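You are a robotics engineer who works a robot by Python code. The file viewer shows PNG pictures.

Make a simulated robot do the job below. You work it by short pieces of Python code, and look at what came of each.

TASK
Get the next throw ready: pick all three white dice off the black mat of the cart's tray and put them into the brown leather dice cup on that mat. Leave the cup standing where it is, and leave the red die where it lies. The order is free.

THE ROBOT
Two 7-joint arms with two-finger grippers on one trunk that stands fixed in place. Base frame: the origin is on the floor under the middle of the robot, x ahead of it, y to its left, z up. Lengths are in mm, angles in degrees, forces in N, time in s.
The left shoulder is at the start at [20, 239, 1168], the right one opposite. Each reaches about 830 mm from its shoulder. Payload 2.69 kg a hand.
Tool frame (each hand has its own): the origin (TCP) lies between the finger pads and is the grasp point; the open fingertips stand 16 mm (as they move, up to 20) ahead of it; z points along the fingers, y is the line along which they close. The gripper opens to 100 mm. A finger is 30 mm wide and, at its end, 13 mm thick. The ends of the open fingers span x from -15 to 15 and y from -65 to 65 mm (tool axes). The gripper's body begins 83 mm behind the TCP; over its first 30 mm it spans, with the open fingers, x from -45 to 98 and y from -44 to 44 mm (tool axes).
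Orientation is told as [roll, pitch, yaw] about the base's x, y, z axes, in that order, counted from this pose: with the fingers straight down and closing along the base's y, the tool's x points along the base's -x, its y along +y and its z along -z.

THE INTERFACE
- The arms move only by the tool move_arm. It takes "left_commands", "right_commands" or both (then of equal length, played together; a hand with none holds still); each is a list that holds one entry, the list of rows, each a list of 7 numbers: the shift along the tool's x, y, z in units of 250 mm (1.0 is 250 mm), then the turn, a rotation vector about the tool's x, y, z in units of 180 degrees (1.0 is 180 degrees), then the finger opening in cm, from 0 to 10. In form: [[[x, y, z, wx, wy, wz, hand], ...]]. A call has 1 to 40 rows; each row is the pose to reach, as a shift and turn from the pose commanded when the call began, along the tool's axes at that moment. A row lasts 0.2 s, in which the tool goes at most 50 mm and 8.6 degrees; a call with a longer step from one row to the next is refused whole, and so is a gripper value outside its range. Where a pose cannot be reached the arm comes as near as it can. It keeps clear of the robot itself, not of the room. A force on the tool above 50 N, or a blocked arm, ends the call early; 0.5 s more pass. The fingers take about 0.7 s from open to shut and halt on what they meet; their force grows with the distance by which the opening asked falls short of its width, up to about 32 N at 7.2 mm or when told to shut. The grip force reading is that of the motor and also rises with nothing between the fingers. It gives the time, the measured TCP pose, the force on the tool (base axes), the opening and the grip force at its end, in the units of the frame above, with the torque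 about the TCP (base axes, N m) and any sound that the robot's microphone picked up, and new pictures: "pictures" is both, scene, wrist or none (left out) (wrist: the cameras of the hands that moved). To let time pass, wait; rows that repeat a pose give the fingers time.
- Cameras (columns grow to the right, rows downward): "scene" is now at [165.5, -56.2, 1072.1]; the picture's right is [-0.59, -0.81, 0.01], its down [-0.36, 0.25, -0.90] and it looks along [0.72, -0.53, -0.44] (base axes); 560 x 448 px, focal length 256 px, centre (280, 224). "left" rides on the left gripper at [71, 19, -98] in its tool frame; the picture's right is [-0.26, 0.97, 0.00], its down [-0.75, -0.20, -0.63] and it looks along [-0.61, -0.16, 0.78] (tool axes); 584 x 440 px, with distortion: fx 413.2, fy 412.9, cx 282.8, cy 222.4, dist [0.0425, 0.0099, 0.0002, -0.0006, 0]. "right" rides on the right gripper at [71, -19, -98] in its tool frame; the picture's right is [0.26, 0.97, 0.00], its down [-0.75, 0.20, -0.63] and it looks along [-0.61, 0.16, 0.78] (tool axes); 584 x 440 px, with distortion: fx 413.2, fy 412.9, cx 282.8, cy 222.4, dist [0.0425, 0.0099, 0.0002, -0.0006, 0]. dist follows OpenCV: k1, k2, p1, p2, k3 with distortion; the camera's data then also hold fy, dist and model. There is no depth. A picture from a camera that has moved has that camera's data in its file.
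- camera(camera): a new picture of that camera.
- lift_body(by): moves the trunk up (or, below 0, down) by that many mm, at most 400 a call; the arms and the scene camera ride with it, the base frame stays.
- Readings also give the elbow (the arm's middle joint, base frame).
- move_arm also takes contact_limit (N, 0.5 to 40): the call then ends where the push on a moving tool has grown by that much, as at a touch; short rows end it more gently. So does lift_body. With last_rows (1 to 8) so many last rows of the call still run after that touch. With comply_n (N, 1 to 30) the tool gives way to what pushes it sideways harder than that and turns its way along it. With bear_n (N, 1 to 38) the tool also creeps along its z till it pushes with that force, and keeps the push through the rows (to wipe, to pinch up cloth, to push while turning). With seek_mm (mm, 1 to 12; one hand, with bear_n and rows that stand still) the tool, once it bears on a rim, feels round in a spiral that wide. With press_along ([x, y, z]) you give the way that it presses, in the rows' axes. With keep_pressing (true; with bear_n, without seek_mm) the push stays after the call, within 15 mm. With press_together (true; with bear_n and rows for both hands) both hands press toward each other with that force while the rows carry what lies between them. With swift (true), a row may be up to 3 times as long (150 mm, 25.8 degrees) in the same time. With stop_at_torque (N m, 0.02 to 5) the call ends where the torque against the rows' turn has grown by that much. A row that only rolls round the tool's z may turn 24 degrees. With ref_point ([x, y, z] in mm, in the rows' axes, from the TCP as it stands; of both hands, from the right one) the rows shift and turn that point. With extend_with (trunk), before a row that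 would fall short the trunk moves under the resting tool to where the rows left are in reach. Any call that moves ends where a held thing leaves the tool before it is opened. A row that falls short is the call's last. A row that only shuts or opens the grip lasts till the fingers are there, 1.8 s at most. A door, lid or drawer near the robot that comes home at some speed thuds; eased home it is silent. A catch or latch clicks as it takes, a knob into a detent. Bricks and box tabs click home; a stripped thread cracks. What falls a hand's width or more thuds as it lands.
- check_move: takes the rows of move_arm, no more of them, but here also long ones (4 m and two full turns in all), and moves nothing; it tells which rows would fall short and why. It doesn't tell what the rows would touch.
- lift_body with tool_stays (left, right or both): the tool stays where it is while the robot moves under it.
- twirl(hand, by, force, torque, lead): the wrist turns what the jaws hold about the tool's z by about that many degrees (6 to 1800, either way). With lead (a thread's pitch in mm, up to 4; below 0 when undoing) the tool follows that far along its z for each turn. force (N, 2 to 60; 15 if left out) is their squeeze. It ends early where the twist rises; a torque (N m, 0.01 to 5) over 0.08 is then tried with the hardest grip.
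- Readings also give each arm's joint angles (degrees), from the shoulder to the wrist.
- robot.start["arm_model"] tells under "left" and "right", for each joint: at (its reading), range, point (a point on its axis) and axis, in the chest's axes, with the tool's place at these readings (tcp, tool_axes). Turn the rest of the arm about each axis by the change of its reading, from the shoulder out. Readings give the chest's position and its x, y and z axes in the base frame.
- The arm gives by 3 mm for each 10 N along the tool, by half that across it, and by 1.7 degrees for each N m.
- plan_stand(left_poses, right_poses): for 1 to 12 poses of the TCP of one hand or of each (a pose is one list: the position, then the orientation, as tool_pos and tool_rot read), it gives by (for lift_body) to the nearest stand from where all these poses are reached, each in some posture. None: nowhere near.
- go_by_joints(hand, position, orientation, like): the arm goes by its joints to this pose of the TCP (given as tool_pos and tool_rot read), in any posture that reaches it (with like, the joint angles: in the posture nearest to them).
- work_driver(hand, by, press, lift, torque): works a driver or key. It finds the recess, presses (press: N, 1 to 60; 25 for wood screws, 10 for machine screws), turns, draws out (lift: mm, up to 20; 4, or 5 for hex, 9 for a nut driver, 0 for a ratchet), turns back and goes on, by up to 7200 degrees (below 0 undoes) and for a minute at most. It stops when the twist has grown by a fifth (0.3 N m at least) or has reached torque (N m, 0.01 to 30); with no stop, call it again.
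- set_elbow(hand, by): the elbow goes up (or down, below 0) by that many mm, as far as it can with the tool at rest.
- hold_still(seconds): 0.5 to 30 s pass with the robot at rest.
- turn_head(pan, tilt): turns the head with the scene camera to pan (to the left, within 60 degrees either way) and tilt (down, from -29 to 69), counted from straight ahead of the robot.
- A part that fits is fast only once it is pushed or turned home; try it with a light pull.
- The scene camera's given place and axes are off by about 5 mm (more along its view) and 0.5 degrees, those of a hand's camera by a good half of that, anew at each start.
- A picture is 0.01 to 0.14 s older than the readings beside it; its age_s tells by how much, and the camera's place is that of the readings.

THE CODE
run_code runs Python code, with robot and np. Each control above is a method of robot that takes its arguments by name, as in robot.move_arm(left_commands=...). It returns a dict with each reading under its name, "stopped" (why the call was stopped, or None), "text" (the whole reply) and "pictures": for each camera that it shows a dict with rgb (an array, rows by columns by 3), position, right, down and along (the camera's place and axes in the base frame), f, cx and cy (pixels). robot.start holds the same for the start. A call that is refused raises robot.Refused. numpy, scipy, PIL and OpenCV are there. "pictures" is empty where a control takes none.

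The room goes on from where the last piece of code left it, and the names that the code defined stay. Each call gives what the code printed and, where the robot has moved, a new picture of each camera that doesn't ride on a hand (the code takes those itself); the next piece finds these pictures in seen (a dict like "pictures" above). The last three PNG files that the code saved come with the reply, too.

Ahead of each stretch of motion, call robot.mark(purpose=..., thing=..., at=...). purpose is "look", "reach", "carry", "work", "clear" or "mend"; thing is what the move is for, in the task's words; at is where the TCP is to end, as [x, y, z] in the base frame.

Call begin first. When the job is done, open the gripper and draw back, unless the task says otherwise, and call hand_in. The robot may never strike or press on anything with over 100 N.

Request:
begin()

```text
The code runs in /workdir/runs/start0.
clock: 0.0
left_tool_pos: [359.8, -64.2, 1095.9]
left_tool_rot: [0.1, 0.0, 0.0]
left_ft_force: [0.0, 0.6, 0.1]
left_ft_torque: [0.03, 0.01, 0.0]
left_grip_width: 99.9
left_gripper_force: 0.1
left_joint angles: [119.8, 4.0, 83.8, 95.6, 118.4, 83.9, -91.5]
left_elbow: [302.8, 231.7, 1326.0]
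right_tool_pos: [292.2, -381.8, 1151.6]
right_tool_rot: [0.2, 0.8, 0.0]
right_ft_force: [-0.2, 0.4, 0.2]
right_ft_torque: [0.01, 0.02, -0.02]
right_grip_width: 100.0
right_gripper_force: 0.1
right_joint angles: [171.9, -14.1, -41.3, 122.9, 18.4, -61.5, -49.8]
right_elbow: [87.8, -175.5, 1478.7]
trunk travel left (down, up): [-394.0, 296.0]
chest position: [20.3, 0.7, 1166.8]
chest axes: [[0.9999, 0.0002, -0.0172], [-0.0002, 1.0, 0.0], [0.0172, 0.0, 0.9999]]
head pan, tilt: [-36.2, 25.4]
at 0 s; pictures: scene
```

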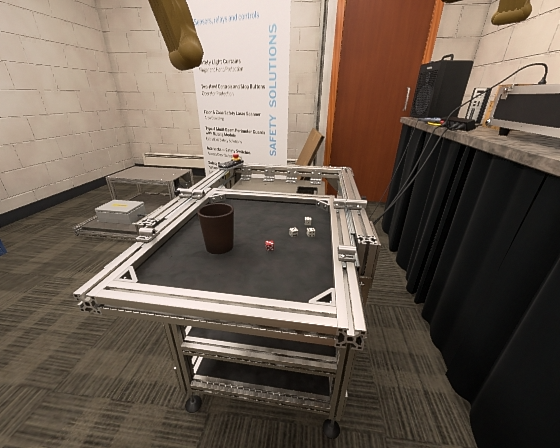

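```python
from PIL import Image
print(robot.start.keys())
P={}
for c in ['scene','left','right']:
    r=robot.camera(camera=c)
    p=r['pictures'][c]; P[c]=p
    print(c,{k:v for k,v in p.items() if k!='rgb'})
Image.fromarray(P['scene']['rgb']).crop((170,170,370,320)).resize((1200,900),Image.BICUBIC).save('s.png')
Image.fromarray(P['left']['rgb']).save('l.png')
Image.fromarray(P['right']['rgb']).save('r.png')
print(robot.start['arm_model'])
```

```text
dict_keys(['stopped', 'text', 'clock', 'left_tool_pos', 'left_tool_rot', 'left_ft_force', 'left_ft_torque', 'left_grip_width', 'left_gripper_force', 'left_joint angles', 'left_elbow', 'right_tool_pos', 'right_tool_rot', 'right_ft_force', 'right_ft_torque', 'right_grip_width', 'right_gripper_force', 'right_joint angles', 'right_elbow', 'trunk travel left (down, up)', 'chest position', 'chest axes', 'head pan, tilt', 'pictures', 'arm_model'])
scene {'position': array([ 165.5,  -56.2, 1072.1]), 'right': array([-0.5902, -0.8072,  0.0101]), 'down': array([-0.3615,  0.2531, -0.8974]), 'along': array([ 0.7218, -0.5333, -0.4412]), 'f': 255.8, 'cx': 280.0, 'cy': 224.0, 'age_s': 0.041}
left {'position': array([ 287.9,  -44.6, 1195.5]), 'right': array([0.2569, 0.9664, 0.0014]), 'down': array([ 0.7515, -0.2007,  0.6284]), 'along': array([ 0.6076, -0.1604, -0.7778]), 'f': 413.2, 'cx': 282.8, 'cy': 222.4, 'fy': 412.9, 'dist': array([ 0.0425,  0.0099,  0.0002, -0.0006,  0.    ]), 'model': 'radial', 'age_s': 0.039}
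right {'position': array([ 224.7, -400.5, 1251.6]), 'right': array([-0.2563,  0.9666,  0.0063]), 'down': array([0.7599, 0.1975, 0.6192]), 'along': array([ 0.5973,  0.1635, -0.7852]), 'f': 413.2, 'cx': 282.8, 'cy': 222.4, 'fy': 412.9, 'dist': array([ 0.0425,  0.0099,  0.0002, -0.0006,  0.    ]), 'model': 'radial', 'age_s': 0.028}
{'left': {'at': [119.8, 4.01, 83.78, 95.6, 118.4, 83.92, -91.52], 'range': [[-66.0, 170.0], [-23.0, 147.0], [-147.0, 147.0], [2.0, 144.0], [-164.0, 164.0], [-115.0, 115.0], [-172.0, 172.0]], 'point': [[-0.1, 169.8, 0.4], [-0.1, 238.9, 0.4], [82.8, 245.6, 49.8], [279.6, 232.1, 163.3], [308.1, 136.7, 168.0], [314.4, -64.5, 146.4], [316.3, -64.3, 91.4]], 'axis': [[0.0, -1.0, 0.0], [-0.5118, 0.0, 0.8591], [-0.857, -0.07, -0.5105], [0.5023, 0.108, -0.8579], [-0.0311, 0.9938, 0.1069], [0.999, 0.0276, 0.0339], [-0.0338, -0.002, 0.9994]], 'slides': [False, False, False, False, False, False, False], 'tcp': [321.3, -64.0, -58.5], 'tool_axes': [[-0.9994, -0.0011, -0.0338], [-0.0012, 1.0, 0.0019], [0.0338, 0.002, -0.9994]]}, 'right': {'at': [171.91, -14.14, -41.27, 122.95, 18.44, -61.52, -49.78], 'range': [[-66.0, 170.0], [-23.0, 147.0], [-147.0, 147.0], [2.0, 144.0], [-164.0, 164.0], [-115.0, 115.0], [-172.0, 172.0]], 'point': [[-0.1, -169.7, 0.4], [-0.1, -238.8, 0.4], [11.5, -215.1, 93.5], [61.2, -178.9, 312.7], [131.5, -246.9, 293.1], [248.3, -382.4, 198.6], [249.4, -382.3, 143.6]], 'axis': [[0.0, -1.0, 0.0], [0.9923, 0.0, -0.1236], [0.1199, 0.2443, 0.9623], [0.6319, 0.7288, -0.2637], [0.5774, -0.6697, -0.4671], [-0.763, -0.6461, -0.0168], [0.0199, 0.0025, -0.9998]], 'slides': [False, False, False, False, False, False, False], 'tcp': [252.4, -381.9, -6.4], 'tool_axes': [[-0.9998, -0.0006, -0.0199], [-0.0006, 1.0, 0.0025], [0.0199, 0.0025, -0.9998]]}}
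at 0 s; pictures: s.png, l.png, r.png
```

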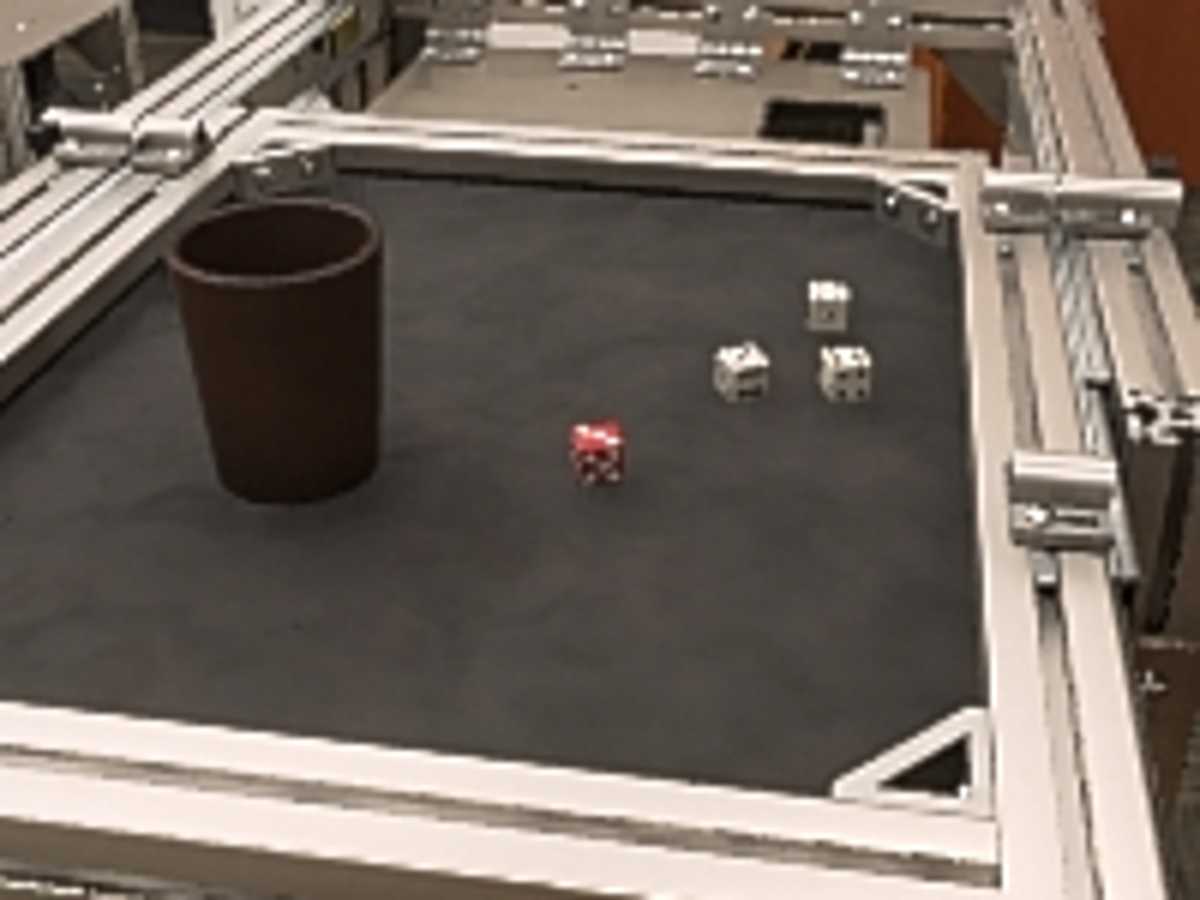

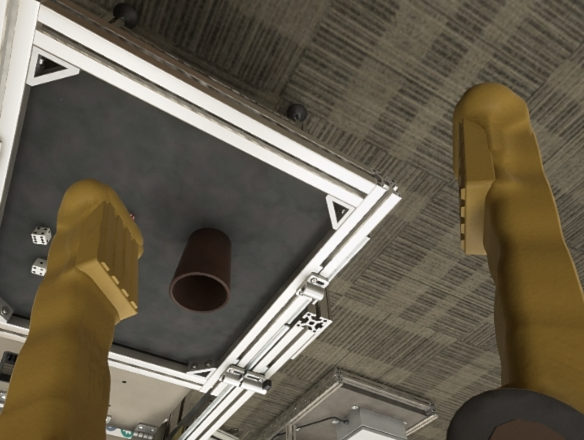

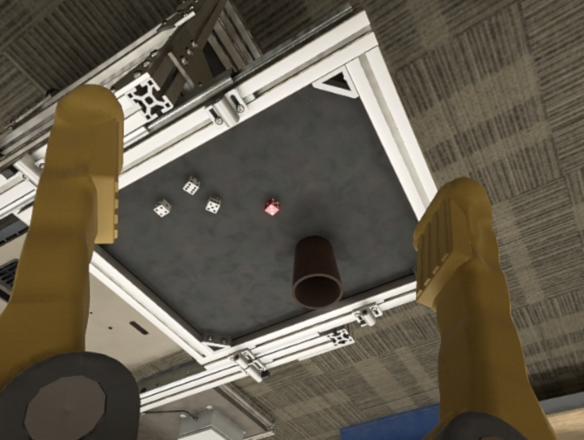

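```python
import cv2
from scipy.spatial.transform import Rotation as Rot
def zoom(p,box,s,name):
    im=Image.fromarray(p['rgb']).crop(box); im.resize((im.width*s,im.height*s),Image.BICUBIC).save(name)
def ray(p,u,v):
    if 'dist' in p:
        K=np.array([[p['f'],0,p['cx']],[0,p['fy'],p['cy']],[0,0,1]])
        x,y=cv2.undistortPoints(np.array([[[u,v]]],float),K,p['dist'])[0,0]
    else: x,y=(u-p['cx'])/p['f'],(v-p['cy'])/p['f']
    d=p['along']+x*p['right']+y*p['down']; return p['position'],d/np.linalg.norm(d)
def proj(p,X):
    X=np.atleast_2d(np.array(X,float))-p['position']
    c=np.stack([X@p['right'],X@p['down'],X@p['along']],1)
    K=np.array([[p['f'],0,p['cx']],[0,p.get('fy',p['f']),p['cy']],[0,0,1]])
    return cv2.projectPoints(c,np.zeros(3),np.zeros(3),K,p.get('dist',np.zeros(5)))[0][:,0]
def tri(obs):
    A=np.zeros((3,3));b=np.zeros(3)
    for p,u,v in obs:
        o,d=ray(p,u,v);M=np.eye(3)-np.outer(d,d);A+=M;b+=M@o
    X=np.linalg.solve(A,b)
    return X,[np.round(proj(p,X)[0]-[u,v],1) for p,u,v in obs]
def onz(p,u,v,z):
    o,d=ray(p,u,v);return o+d*(z-o[2])/d[2]
S,L,R_=P['scene'],P['left'],P['right']
def s_(x,y):return (S,170+x/6-.5,170+y/6-.5)
print('A',tri([s_(742,372),(R_,213,205.5)]))
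print('B',tri([s_(846,373),(R_,191,186),(L,40.5,236)]))
print('C',tri([s_(829,305),(R_,162,208.5),(L,39,267)]))
print('red',tri([s_(598,453),(R_,272,207)]))
print('cup',tri([s_(274,241),(R_,317,290),(L,199,292)]))
zoom(R_,(140,160,360,320),5,'r.png');zoom(L,(10,200,250,330),5,'l.png')
```

```text
A (array([ 578.24897566, -403.5123739 ,  785.64996176]), [array([1. , 0.9]), array([0.6, 2.2])])
B (array([ 551.53362666, -436.32959105,  786.37180841]), [array([1.6, 1. ]), array([1.2, 1.5]), array([0.7, 1.7])])
C (array([ 598.4573739 , -469.92522667,  788.33598785]), [array([1.7, 1.1]), array([1.3, 2. ]), array([0.7, 1.4])])
red (array([ 561.13567582, -323.09353915,  784.2538412 ]), [array([1.2, 1. ]), array([0.6, 2.3])])
cup (array([ 629.32082823, -238.8300943 ,  861.54991704]), [array([2.3, 2.2]), array([1.9, 2.9]), array([0.2, 1.7])])
at 0 s; pictures: r.png, l.png
```

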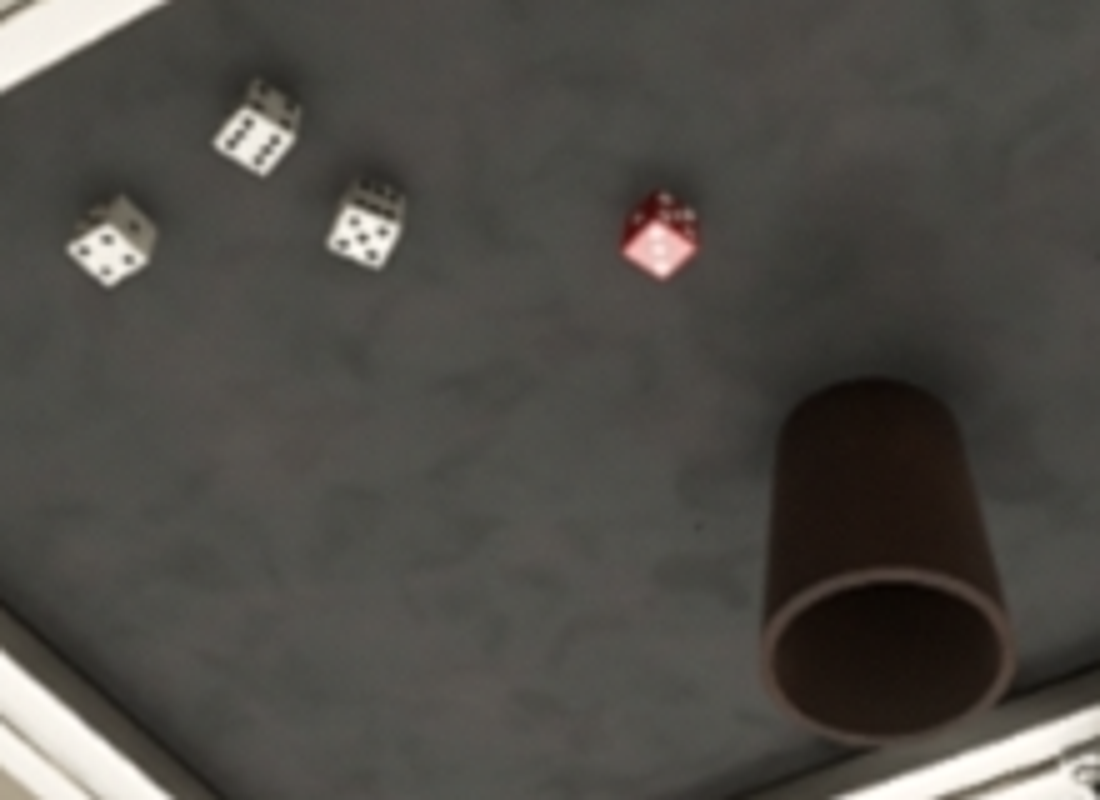

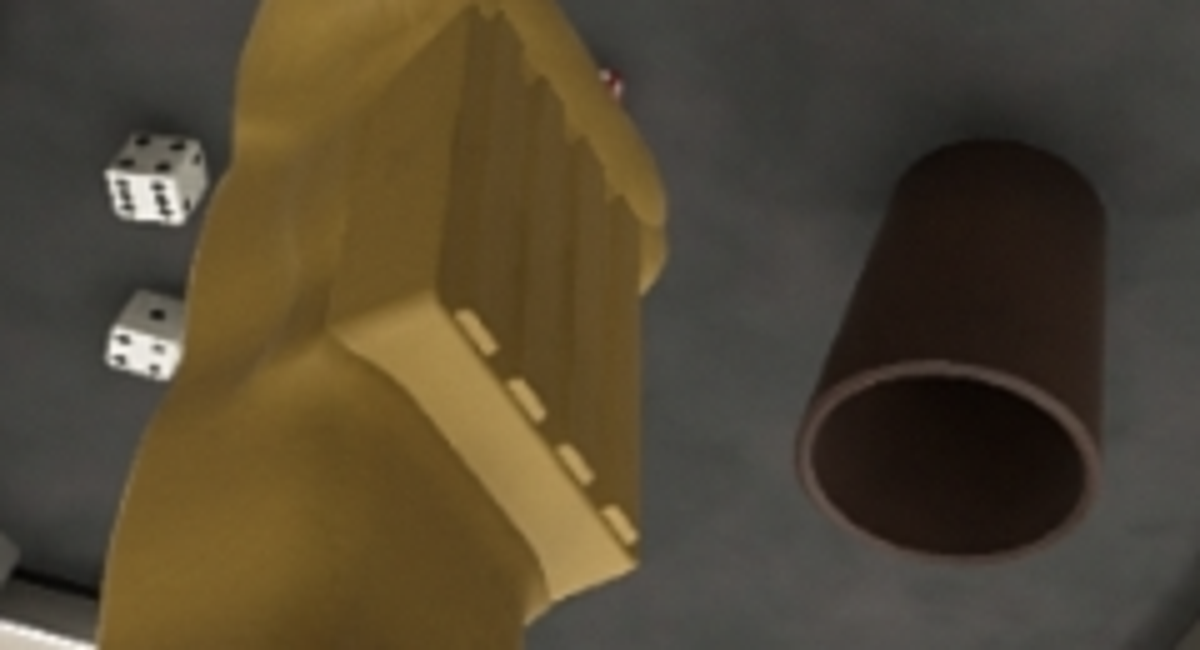

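```python
np.set_printoptions(precision=1,suppress=True)
def r_(x,y):return (R_,140+x/5-.5,160+y/5-.5)
def l_(x,y):return (L,10+x/5-.5,200+y/5-.5)
print('Btop',tri([r_(253,141),l_(145,197)]),tri([r_(253,141),l_(145,197),s_(846,355)]))
print('Ctop',tri([r_(107,255),l_(143,355)]),tri([r_(107,255),l_(143,355),s_(829,290)]))
print('rim',tri([r_(888,656),l_(949,463)]),tri([r_(888,656),l_(949,463),s_(274,241)]))
tops={'A':[(349,205),(402,219),(381,270),(326,252)],'B':[(239,104),(295,133),(266,177),(213,147)],'C':[(106,221),(149,256),(110,288),(67,250)],'red':[(657,218),(698,249),(661,280),(620,250)]}
for k,c in tops.items():
    X=np.array([onz(*r_(*q),793) for q in c]);e=np.roll(X,-1,0)-X
    print(k,X.mean(0),np.linalg.norm(e,axis=1),np.degrees(np.arctan2(e[:,1],e[:,0]))%90)
def circ(X):
    A=np.c_[2*X[:,:2],np.ones(len(X))];s=np.linalg.lstsq(A,(X[:,:2]**2).sum(1),rcond=None)[0];return s[:2],np.sqrt(s[2]+s[0]**2+s[1]**2)
for z in (858,862,866,870):
    print(z,circ(np.array([onz(*r_(*q),z) for q in [(760,655),(888,567),(1016,660),(888,746)]])),circ(np.array([onz(*l_(*q),z) for q in [(797,455),(940,361),(1102,472),(960,565)]])),circ(np.array([onz(*s_(*q),z) for q in [(166,252),(280,198),(383,232),(270,287)]])))
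print('base near',onz(*r_(872,377),777),onz(*l_(1005,140),777),onz(*s_(295,503),777))
for q in [(100,246),(337,73),(417,270),(205,347)]: print(onz(R_,*q,790))
print(tri([(R_,314,85),(L,29,85)]))
print(tri([(R_,357,97),(L,80,71)]))
```

```text
Btop (array([ 551.1, -438.8,  788.5]), [array([-0.,  0.]), array([-0., -0.])]) (array([ 550.9, -436. ,  793.4]), [array([1.5, 2.4]), array([0.1, 2. ]), array([1.8, 1.6])])
Ctop (array([ 599.8, -473.1,  789. ]), [array([-0.1,  0.6]), array([-0.1, -0.6])]) (array([ 599.1, -469.9,  794.1]), [array([1.4, 2.9]), array([-0.1,  1.3]), array([1.7, 1.5])])
rim (array([ 631.4, -240.5,  856.5]), [array([-0. ,  0.2]), array([-0. , -0.3])]) (array([ 629.8, -238.7,  861.7]), [array([1.8, 2.5]), array([0.2, 1.8]), array([2.1, 2.1])])
A [ 571.6 -405.2  793. ] [14.6 18.9 15.8 17.7] [86.1 81.6 81.4 77.8]
B [ 547.7 -438.3  793. ] [16.1 16.9 15.9 16. ] [70.8 70.7 67.5 71.7]
C [ 595.1 -472.1  793. ] [15.2 16.8 16.1 15.7] [53.7 56.  50.  53.1]
red [ 555.4 -326.2  793. ] [15.3 14.9 15.3 15. ] [61.3 60.7 61.6 60.9]
858 (array([ 630.9, -240.7]), np.float64(36.19911561586933)) (array([ 632., -240.]), np.float64(36.6830712835985)) (array([ 651.6, -243.9]), np.float64(39.2233023808675))
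862 (array([ 626.8, -242.3]), np.float64(35.83123842465275)) (array([ 628. , -237.7]), np.float64(36.24830895726437)) (array([ 642.5, -240.4]), np.float64(38.49049897347884))
866 (array([ 622.6, -244. ]), np.float64(35.463361233437645)) (array([ 623.9, -235.4]), np.float64(35.81354663094372)) (array([ 633.4, -236.9]), np.float64(37.75769556608207))
870 (array([ 618.5, -245.6]), np.float64(35.09548404222106)) (array([ 619.8, -233. ]), np.float64(35.37878430462212)) (array([ 624.4, -233.4]), np.float64(37.02489215868682))
base near [ 597.1 -250.4  777. ] [ 598.7 -224.8  777. ] [ 609.3 -224.   777. ]
[ 686.1 -553.1  790. ]
[ 357.9 -300.3  790. ]
[614.7 -77.3 790. ]
[ 895.8 -368.3  790. ]
(array([ 374.5, -321.3,  793.2]), [array([ 0.4, -1.1]), array([0.5, 1.4])])
(array([ 375.7, -268.9,  789.8]), [array([ 0.7, -1.6]), array([0.6, 2.2])])
at 0 s; pictures: none, as the robot has not moved
```

```python
R0=np.diag([-1.,1,-1])
def Rm(rpy): return Rot.from_euler('xyz',rpy,degrees=True).as_matrix()@R0
def rpy(R): return Rot.from_matrix(R@R0).as_euler('xyz',degrees=True)
def ps(poses):
    try:
        r=robot.plan_stand(right_poses=poses); return r['text']
    except robot.Refused as e: return 'REF '+str(e)
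for pit in (0,-10,-15,-20):
    print('pitch',pit)
    al=[[575,-405,797,0,pit,-8],[551,-438,797,0,pit,-20],[599,-472,797,0,pit,-37],[630,-240,850,0,pit,-10],[630,-240,910,0,pit,-10]]
    for q in al: print(q,ps([q]))
    print('all',ps(al))
for q in ([551,-438,797,0,0,70],[551,-438,797,0,0,-110],[575,-405,797,0,0,82],[575,-405,797,0,0,-98],[630,-240,850,0,0,70],[630,-240,850,0,0,-90]): print(q,ps([q]))
zoom(S,(130,0,230,90),8,'s.png');zoom(R_,(0,60,160,400),3,'r.png');zoom(L,(400,60,584,420),3,'l.png')
```

```text
pitch 0
[575, -405, 797, 0, 0, -8] by: -100.0
[551, -438, 797, 0, 0, -20] by: -100.0
[599, -472, 797, 0, 0, -37] by: None
[630, -240, 850, 0, 0, -10] by: None
[630, -240, 910, 0, 0, -10] by: None
all by: None
pitch -10
[575, -405, 797, 0, -10, -8] by: -100.0
[551, -438, 797, 0, -10, -20] by: -100.0
[599, -472, 797, 0, -10, -37] by: -200.0
[630, -240, 850, 0, -10, -10] by: -100.0
[630, -240, 910, 0, -10, -10] by: 0.0
all by: None
pitch -15
[575, -405, 797, 0, -15, -8] by: -100.0
[551, -438, 797, 0, -15, -20] by: -100.0
[599, -472, 797, 0, -15, -37] by: -100.0
[630, -240, 850, 0, -15, -10] by: -100.0
[630, -240, 910, 0, -15, -10] by: 0.0
all by: -100.0
pitch -20
[575, -405, 797, 0, -20, -8] by: -200.0
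[551, -438, 797, 0, -20, -20] by: -100.0
[599, -472, 797, 0, -20, -37] by: -100.0
[630, -240, 850, 0, -20, -10] by: -100.0
[630, -240, 910, 0, -20, -10] by: 0.0
all by: -100.0
[551, -438, 797, 0, 0, 70] by: -100.0
[551, -438, 797, 0, 0, -110] by: -100.0
[575, -405, 797, 0, 0, 82] by: -100.0
[575, -405, 797, 0, 0, -98] by: -100.0
[630, -240, 850, 0, 0, 70] by: None
[630, -240, 850, 0, 0, -90] by: None
at 0 s; pictures: scene, s.png, r.png, l.png
```

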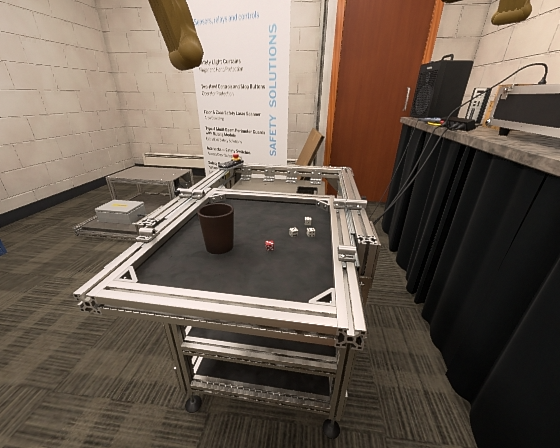

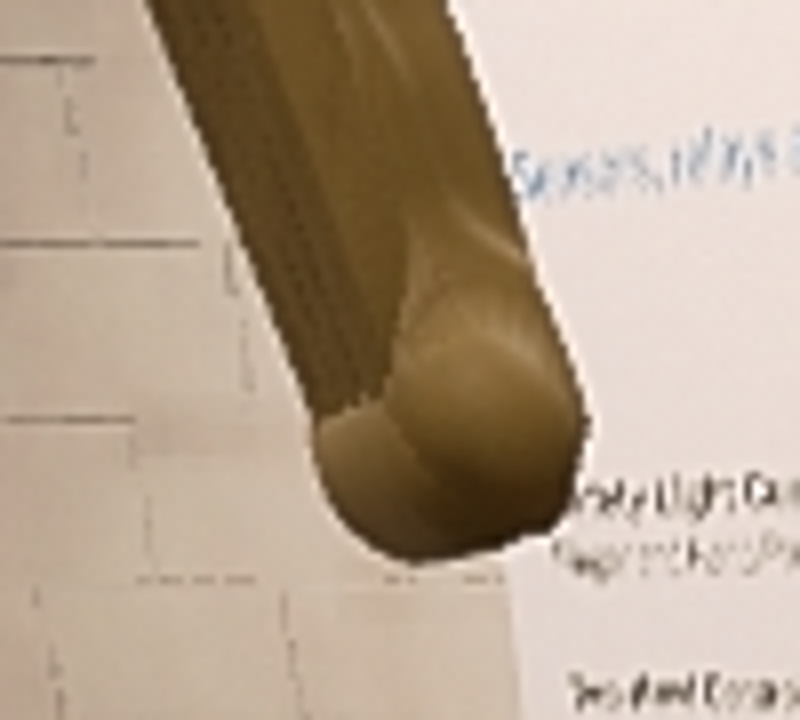

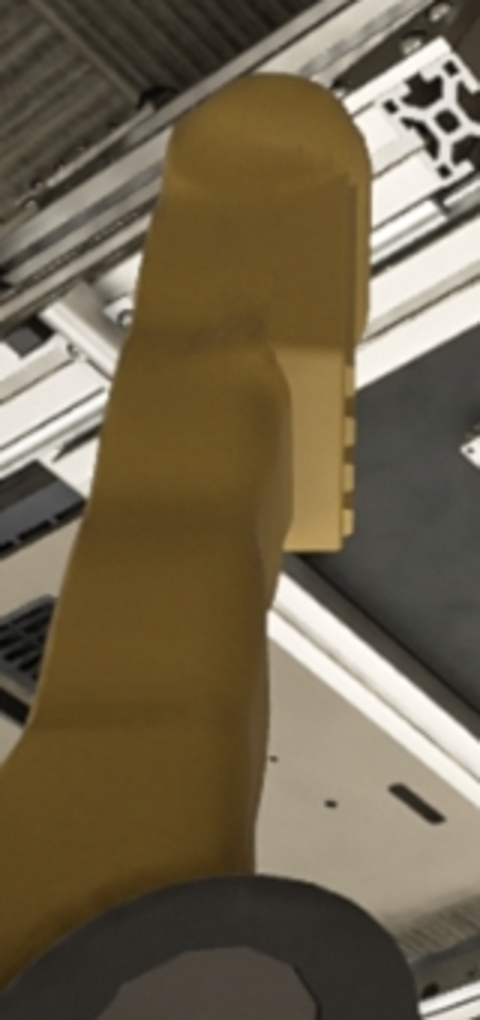

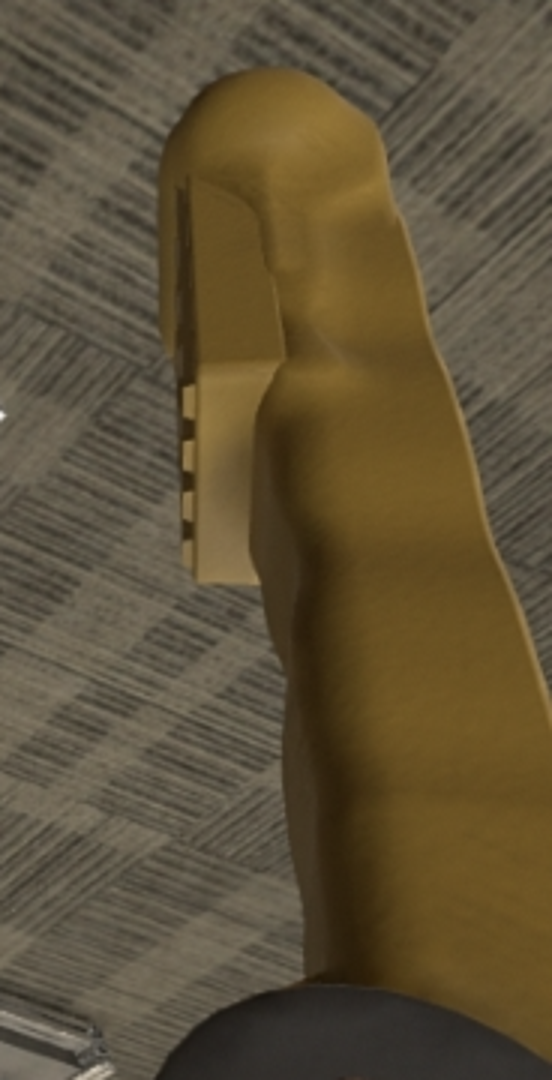

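```python
from scipy.spatial.transform import Slerp
robot.mark(purpose='reach',thing='first white die',at=[551,-438,797])
st=robot.lift_body(by=-100);print(st['text'])
def cur(): return np.array(st['right_tool_pos'],float),Rm(st['right_tool_rot'])
def rows_from(poses,base=None):
    p0,Rc=base if base else cur()
    return [[*map(float,Rc.T@(np.array(p)-p0)/250),*map(float,Rot.from_matrix(Rc.T@R).as_rotvec()/np.pi),float(g)/10] for p,R,g in poses]
def bez(pts,t):
    pts=np.array(pts,float)
    while len(pts)>1: pts=pts[:-1]*(1-t)+pts[1:]*t
    return pts[0]
ease=lambda t:(lambda u:u*u*(3-2*u))(min(1,max(0,t)))
def path(ctrl,R1,g0,g1,n,rs=(0,1),gs=(0,1),base=None):
    p0,Rc=base if base else cur()
    sl=Slerp([0,1],Rot.from_matrix([Rc,R1]));out=[]
    for i in range(1,n+1):
        t=i/n
        out.append((bez([p0]+list(ctrl),ease(t)),sl(ease((t-rs[0])/(rs[1]-rs[0]))).as_matrix(),g0+(g1-g0)*min(1,max(0,(t-gs[0])/(gs[1]-gs[0])))))
    return out
pp=path([[500,-430,1000],[551,-438,930],[551,-438,860]],Rm([0,0,70]),100,40,16,gs=(.3,.8))
more=[([551,-438,795],Rm([0,0,70]),40),([551,-438,880],Rm([0,0,70]),40),([590,-340,910],Rm([0,-6,35]),40),([622,-240,910],Rm([0,-10,0]),40),([630,-240,840],Rm([0,-10,0]),40),([622,-240,910],Rm([0,-10,0]),40),([575,-405,860],Rm([0,-8,-8]),40),([575,-405,795],Rm([0,-8,-8]),40),([590,-465,860],Rm([0,-14,-37]),40),([599,-472,795],Rm([0,-14,-37]),40)]
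print(robot.check_move(right_commands=[rows_from(pp+more)])['text'])
P1={c:robot.camera(camera=c)['pictures'][c] for c in ['scene','left','right']}
Image.fromarray(P1['left']['rgb']).save('l.png');Image.fromarray(P1['right']['rgb']).save('r.png')
print([onz(S,*q,0) for q in [(400,275),(480,440)]])
```

```text
clock: 1.7
left_tool_pos: [360.1, -63.5, 997.5]
left_tool_rot: [0.1, 0.1, 0.0]
left_ft_force: [0.4, -0.4, -0.3]
left_ft_torque: [-0.02, 0.01, -0.01]
left_grip_width: 99.9
left_gripper_force: 0.0
left_joint angles: [119.9, 4.1, 83.6, 95.3, 118.5, 84.0, -92.0]
left_elbow: [301.6, 234.9, 1227.0]
right_tool_pos: [291.8, -381.4, 1051.3]
right_tool_rot: [0.3, 0.9, 0.1]
right_ft_force: [-0.4, 0.2, -0.1]
right_ft_torque: [0.0, -0.03, -0.01]
right_grip_width: 100.0
right_gripper_force: 0.0
right_joint angles: [171.8, -14.1, -41.1, 122.6, 18.5, -61.7, -49.5]
right_elbow: [89.0, -177.4, 1377.6]
trunk travel left (down, up): [-294.0, 396.0]
chest position: [18.0, 0.3, 1066.9]
chest axes: [[0.9999, 0.0002, -0.0172], [-0.0002, 1.0, 0.0], [0.0172, 0.0, 0.9999]]
head pan, tilt: [-36.2, 25.4]
every row is in reach
[array([  815.1, -1557.1,     0. ]), array([ 125.1, -911.9,    0. ])]
at 2 s; pictures: scene, l.png, r.png
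```

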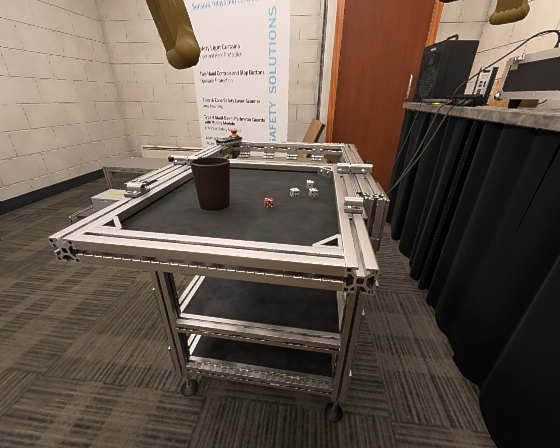

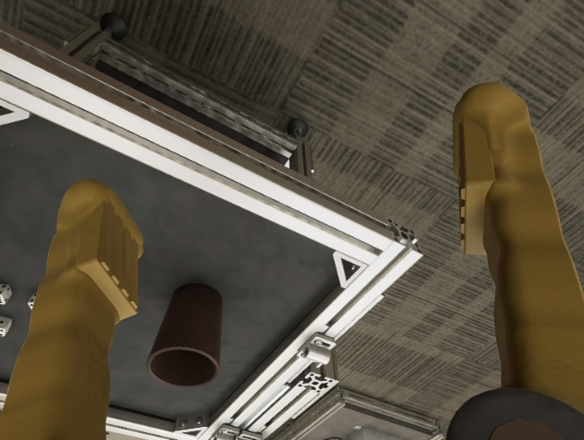

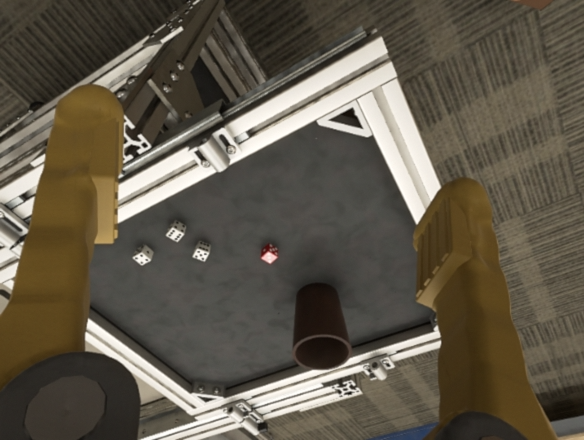

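```python
def go(poses,**k):
    global st
    st=robot.move_arm(right_commands=[rows_from(poses)],**k)
    print('stopped',st['stopped'],*[f"{n}: {st['right_'+n]}" for n in ['tool_pos','tool_rot','ft_force','grip_width','gripper_force','joint angles','elbow']],sep='\n ')
    print([l for l in st['text'].split('\n') if not l.startswith(('left_','right_'))])
def snap():
    Q={c:robot.camera(camera=c)['pictures'][c] for c in ['scene','left','right']}
    zoom(Q['right'],(0,0,584,440),2,'r.png');zoom(Q['scene'],(160,70,380,235),5,'s.png');return Q
robot.mark(purpose='reach',thing='first white die',at=[551,-438,797])
go(path([[480,-425,1000],[551,-438,930],[551,-438,850]],Rm([0,0,70]),100,42,16,gs=(.3,.8)))
P2=snap();st2=st
```

```text
stopped
 None
 tool_pos: [552.3, -438.6, 850.1]
 tool_rot: [0.2, 0.2, 69.9]
 ft_force: [0.3, 0.4, 0.5]
 grip_width: 41.8
 gripper_force: 0.0
 joint angles: [122.8, 16.1, -14.5, 66.3, 4.7, -54.4, -93.7]
 elbow: [293.1, -336.2, 1210.1]
['clock: 5.4', "right joints allow a turn about the tool's z of: [290.0, -100.0]", 'trunk travel left (down, up): [-294.0, 396.0]', 'chest position: [17.3, 0.5, 1067.9]', 'chest axes: [[0.9998, 0.0002, -0.0174], [-0.0002, 1.0, 0.0], [0.0174, 0.0, 0.9998]]', 'head pan, tilt: [-36.2, 25.4]']
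at 5 s; pictures: scene, r.png, s.png
```

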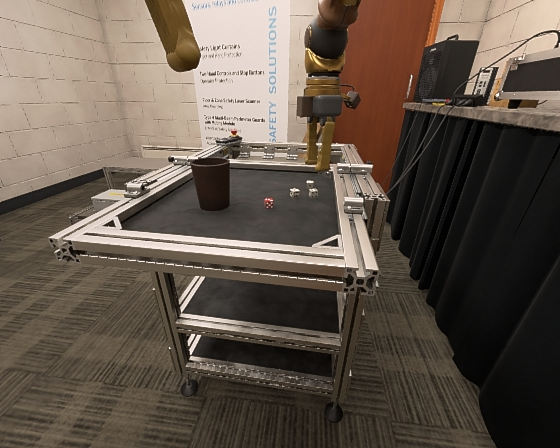

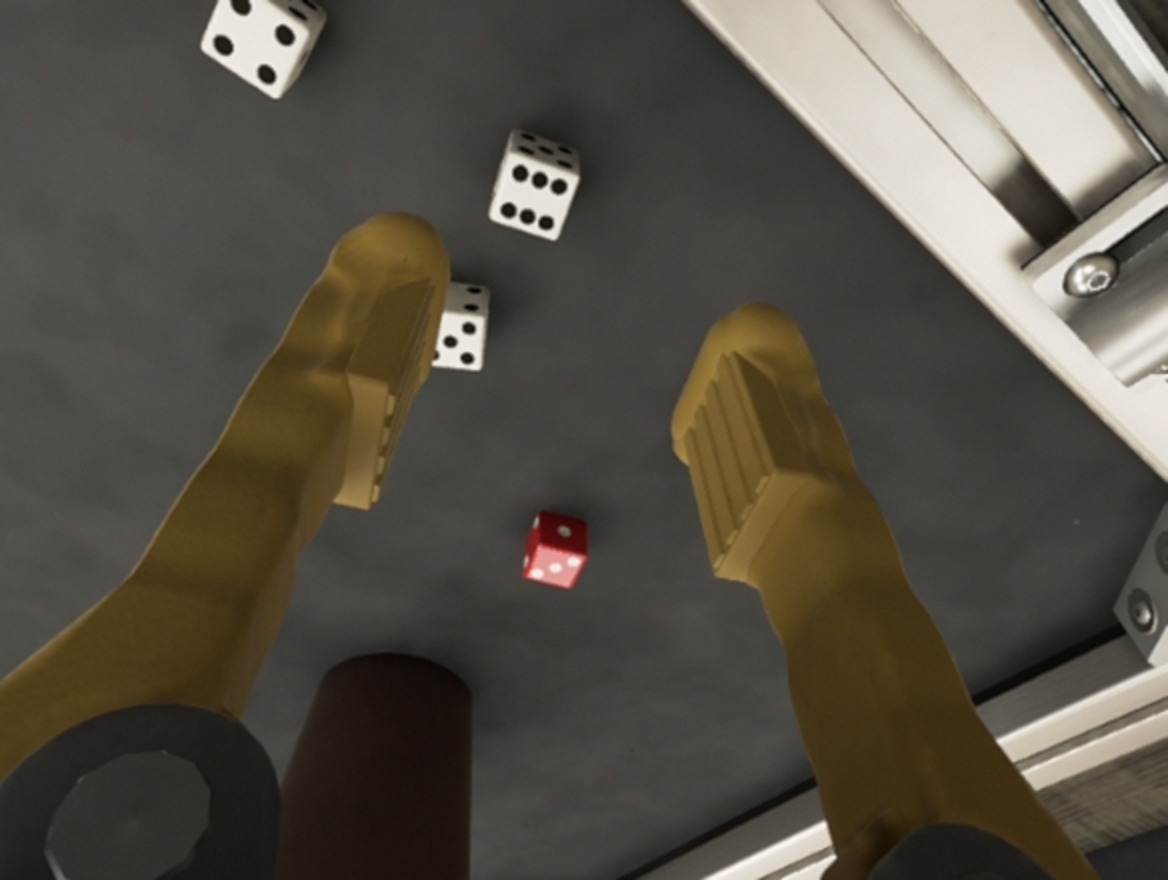

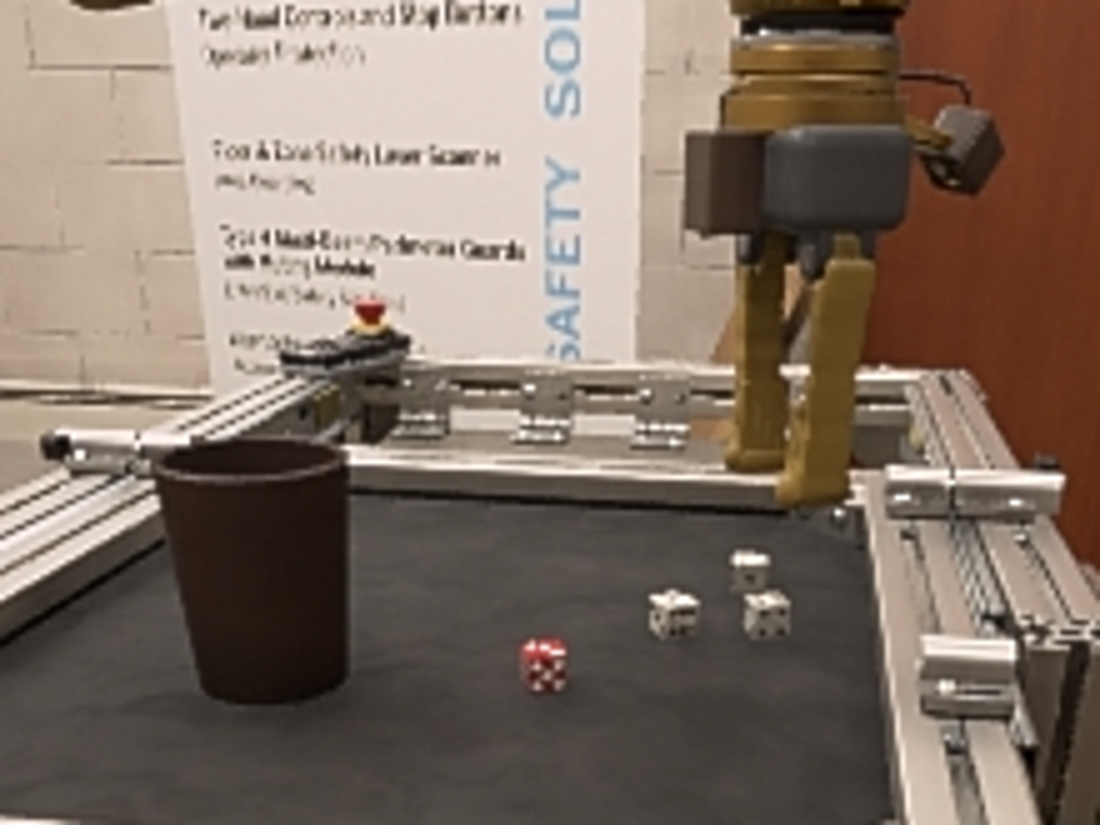

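```python
def h_(Q,x,y):return (Q['right'],x/2-.5,y/2-.5)
def z_(Q,x,y):return (Q['scene'],160+x/5-.5,70+y/5-.5)
print('B',tri([r_(253,141),l_(145,197),h_(P2,533.7,198)]),tri([r_(253,141),h_(P2,533.7,198)]))
print('C',tri([r_(107,255),l_(143,355),h_(P2,254,40)]),tri([r_(107,255),h_(P2,254,40)]))
print('A',tri([r_(364,238),h_(P2,450,342)]))
print('red',tri([r_(659,249),h_(P2,555,568)]))
for z in (787,789,791,793):
    X=np.array([onz(*h_(P2,*q),z) for q in [(506,150),(581,174),(557,241),(487,219)]]);e=np.roll(X,-1,0)-X
    print(z,X.mean(0),np.linalg.norm(e,axis=1),np.degrees(np.arctan2(e[:,1],e[:,0]))%90)
X=np.array([onz(*h_(P2,*q),790) for q in [(240,5),(285,35),(266,74),(223,45)]]);e=np.roll(X,-1,0)-X
print('C',X.mean(0),np.linalg.norm(e,axis=1),np.degrees(np.arctan2(e[:,1],e[:,0]))%90)
X=np.array([onz(*h_(P2,*q),790) for q in [(488,317),(482,370),(434,366)]]);e=np.diff(X,axis=0)
print('A',np.degrees(np.arctan2(e[:,1],e[:,0]))%90)
def overlay(Q,w,cam='right',box=(0,0,584,440),s=2,name='o.png',zt=12):
    p0,Rc=cur();im=np.array(Image.fromarray(Q[cam]['rgb']).crop(box).resize(((box[2]-box[0])*s,(box[3]-box[1])*s),Image.BICUBIC))
    for sy in(-1,1):
        for sx in (-8,8):
            X=p0+Rc@[sx,sy*(w/2+7),zt];u=(proj(Q[cam],X)[0]+.5-box[:2])*s
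            rad=7*Q[cam]['f']/((X-Q[cam]['position'])@Q[cam]['along'])*s
            cv2.circle(im,tuple(int(round(a)) for a in u),int(rad),(0,255,0),1)
    Image.fromarray(im).save(name)
overlay(P2,41.8)
zoom(P1['right'],(120,200,370,380),5,'r1.png');zoom(P1['left'],(120,270,260,400),6,'l1.png')
```

```text
B (array([ 556.6, -442.8,  781.4]), [array([-2.6, -0.2]), array([2.4, 0.1]), array([4.4, 3.6])]) (array([ 559.5, -440.8,  775.1]), [array([-0.6, -0.8]), array([-1.5,  2.7])])
C (array([ 604.4, -477. ,  783.7]), [array([-2.4,  0.3]), array([ 1.2, -0.6]), array([3.9, 5.7])]) (array([ 609.3, -476.1,  774.5]), [array([-0.6, -0.7]), array([-1.4,  3.1])])
A (array([ 584.4, -406.3,  774.8]), [array([-0.4, -0.9]), array([-1.7,  2.3])])
red (array([ 566.5, -324.1,  775.5]), [array([-0.2, -0.8]), array([-1.3,  1.6])])
787 [ 558. -447.  787.] [15.4 15.  15.1 14.7] [67.  65.9 66.3 66.8]
789 [ 557.8 -447.8  789. ] [15.2 14.8 14.9 14.6] [67.  65.9 66.3 66.8]
791 [ 557.7 -448.6  791. ] [15.  14.6 14.8 14.4] [67.  65.9 66.3 66.8]
793 [ 557.5 -449.4  793. ] [14.8 14.4 14.6 14.2] [67.  65.9 66.3 66.8]
C [ 603.  -480.2  790. ] [7.9 8.  7.8 7.7] [50.4 47.8 48.7 48.6]
A [75.8 79. ]
at 5 s; pictures: o.png, r1.png, l1.png
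```

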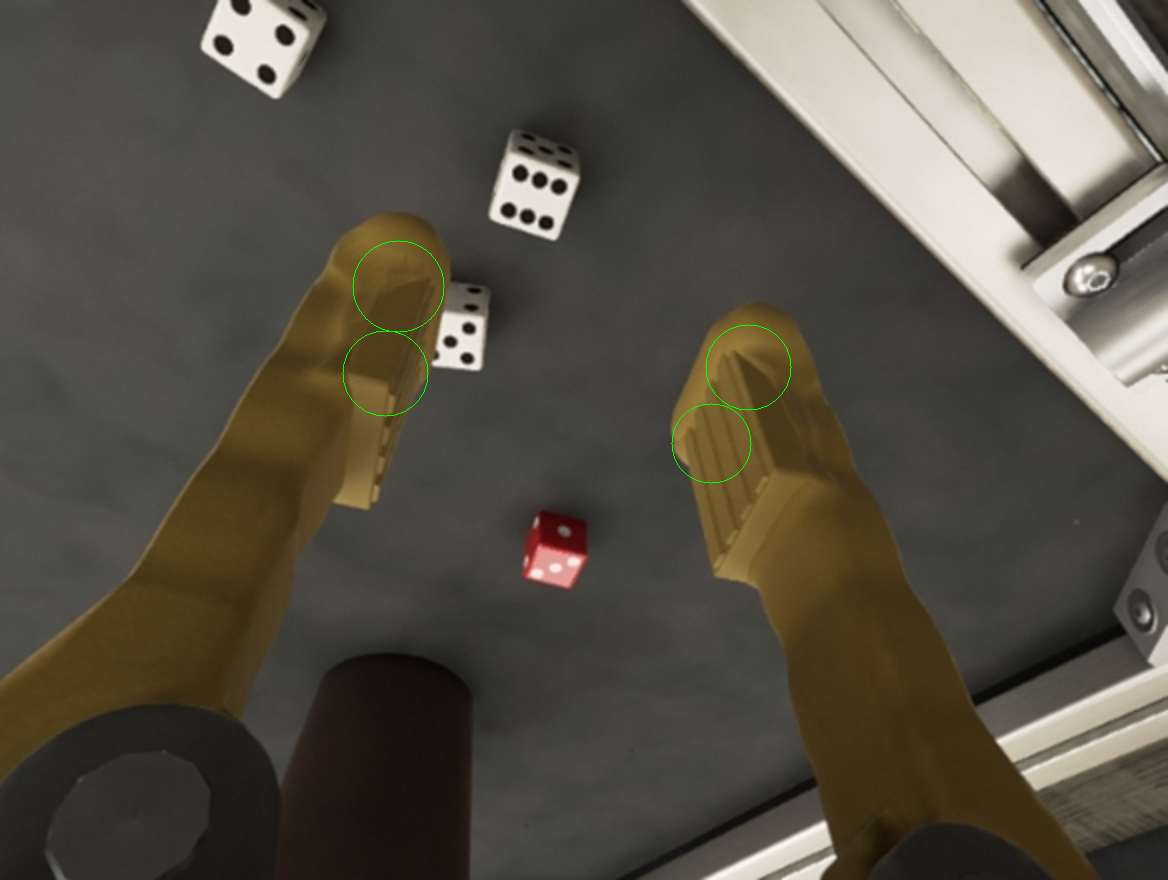

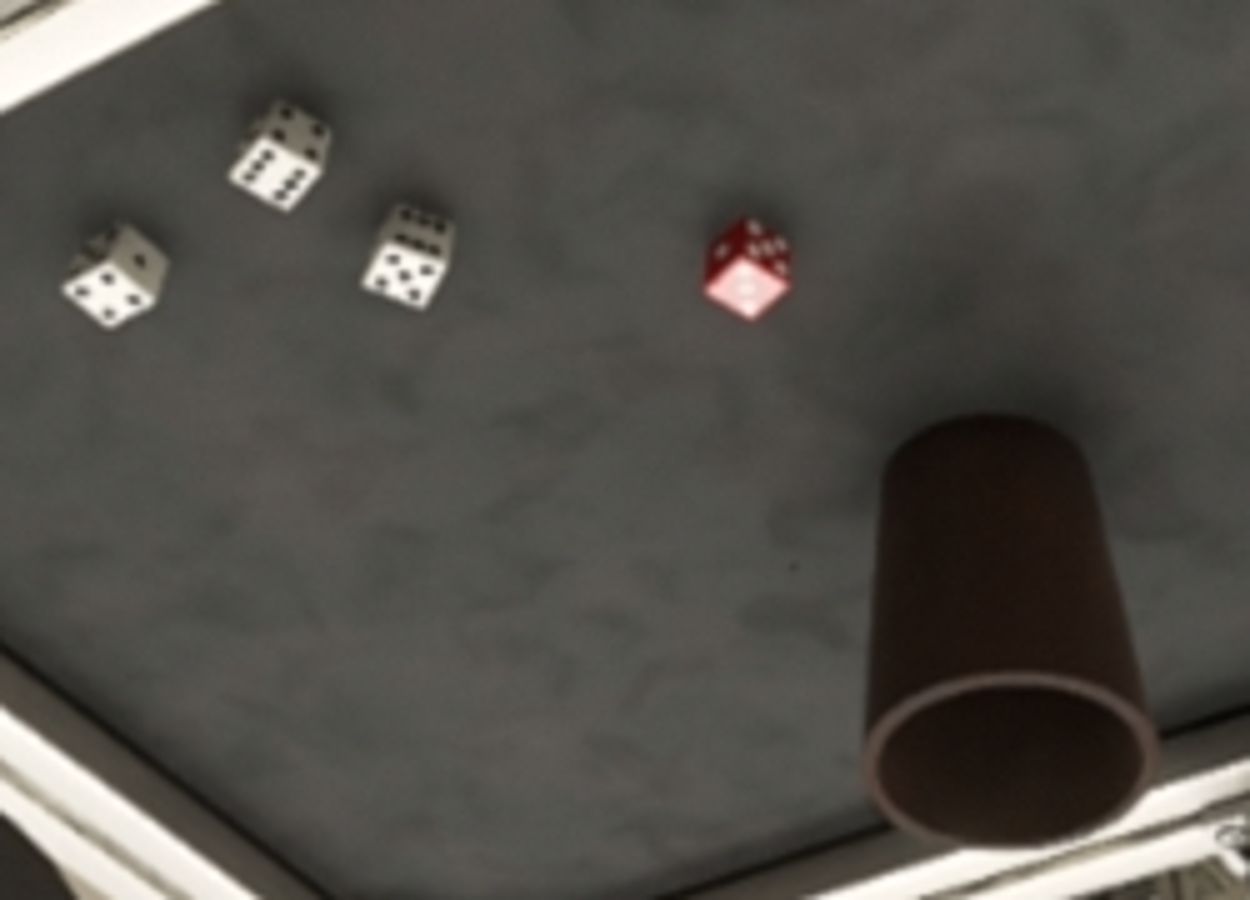

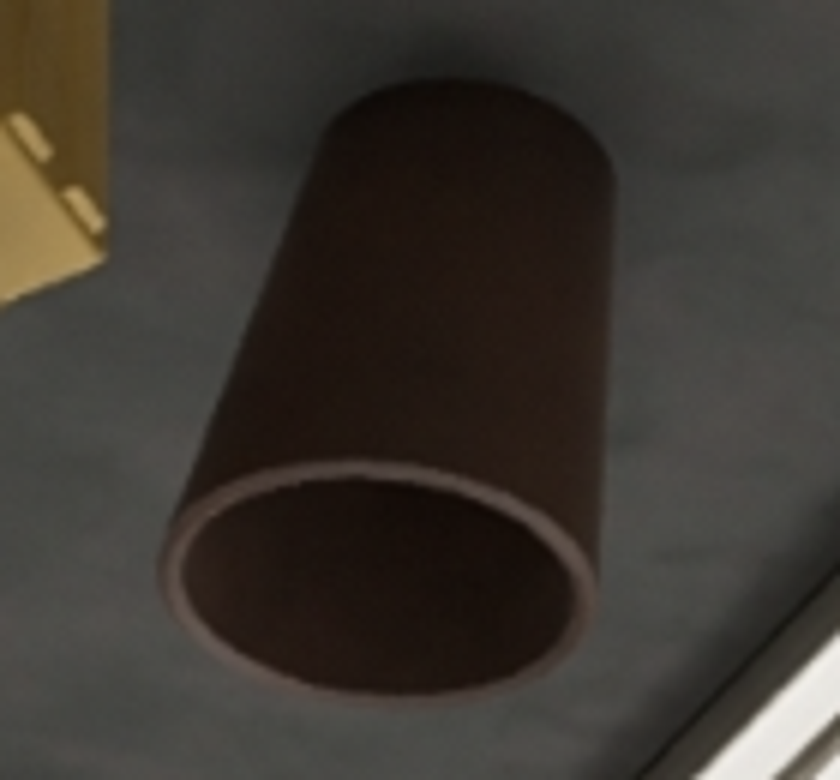

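```python
from scipy.optimize import least_squares
def r1(x,y):return (P1['right'],120+x/5-.5,200+y/5-.5)
def l1(x,y):return (P1['left'],120+x/6-.5,270+y/6-.5)
for Q in (P,P1,P2):
    for c in Q:Q[c]['cam']=c
OB={'B':[r_(253,141),l_(145,197),s_(846,355),r1(275,176),h_(P2,533.7,198),z_(P2,767,597)],
'C':[r_(107,255),l_(143,355),s_(829,290),r1(108,296),h_(P2,254,40),z_(P2,750,555)],
'A':[r_(364,238),s_(742,354),r1(404,276),h_(P2,450,342),z_(P2,674,596)],
'red':[r_(659,249),s_(598,434),r1(747,288),h_(P2,555,568),z_(P2,544,647)],
'rim':[r_(888,656),l_(949,463),s_(274,241),r1(1012,760),l1(378,583),z_(P2,252,462)],
'speck':[r_(698,526),r1(794,566)]}
def corr(p,e):
    M=np.stack([p['right'],p['down'],p['along']],1);q=dict(p)
    q['position']=p['position']+M@e[:3];M=M@Rot.from_rotvec(np.radians(e[3:])).as_matrix()
    q['right'],q['down'],q['along']=M.T;return q
def BA(OB,size=None):
    global E,PT
    names=list(OB);shots=list({id(o[0]) for v in OB.values() for o in v});cams=['scene','left','right']
    def un(x): return x[:18].reshape(3,6),x[18:18+6*len(shots)].reshape(-1,6),x[18+6*len(shots):].reshape(-1,3)
    def f(x):
        e,s,X=un(x);r=[(e/np.array([[4,4,7,.4,.4,.4],[2,2,3,.25,.25,.25],[2,2,3,.25,.25,.25]])).ravel(),(s/[.7,.7,.7,.1,.1,.1]).ravel()]
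        for n,Xn in zip(names,X):
            for p,u,v in OB[n]: r.append((proj(corr(p,e[cams.index(p['cam'])]+s[shots.index(id(p))]),Xn)[0]-[u,v])/.4)
        zs=X[:3,2];r.append((zs-zs.mean())/.3)
        return np.concatenate(r)
    x0=np.r_[np.zeros(18+6*len(shots)),np.concatenate([tri(OB[n])[0] for n in names])]
    so=least_squares(f,x0);e,s,X=un(so.x);sd=un(np.sqrt(np.diag(np.linalg.inv(so.jac.T@so.jac))))[2]
    E=dict(zip(cams,e));PT=dict(zip(names,X));print('chi2',2*so.cost,len(so.fun)-len(x0));print(np.round(e,2).tolist())
    for n,a,b in zip(names,X,sd):print(n,a,b)
BA(OB)
overlay({'right':corr(P2['right'],E['right'])},41.8)
for Q,s in((P,robot.start),(P2,st2)):
    Rc=Rm(s['right_tool_rot']);print(Rc.T@(Q['right']['position']-s['right_tool_pos']),np.round(Rc.T@Q['right']['along'],4).tolist())
```

```text
chi2 15.691300195263512 45
[[0.58, 4.99, 0.87, -0.62, 0.16, 0.1], [1.04, 0.47, 2.71, 0.0, 0.23, 0.03], [-0.7, 1.39, -2.65, 0.02, -0.18, -0.12]]
B [ 559.8 -442.8  778.7] [1.3 1.4 2.3]
C [ 609.3 -478.   778.8] [1.4 1.6 2.3]
A [ 584.3 -408.7  778.8] [1.3 1.4 2.3]
red [ 566.7 -326.4  778.7] [1.2 1.2 2.2]
rim [ 638.2 -239.9  851.1] [1.6 1.2 2.2]
speck [ 685.7 -283.8  762.1] [6.3 2.1 6.2]
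[ 68.9 -18.4 -99.1] [-0.6082, 0.1608, 0.7773]
[ 71.5 -19.1 -98.7] [-0.6076, 0.163, 0.7773]
at 5 s; pictures: o.png
```

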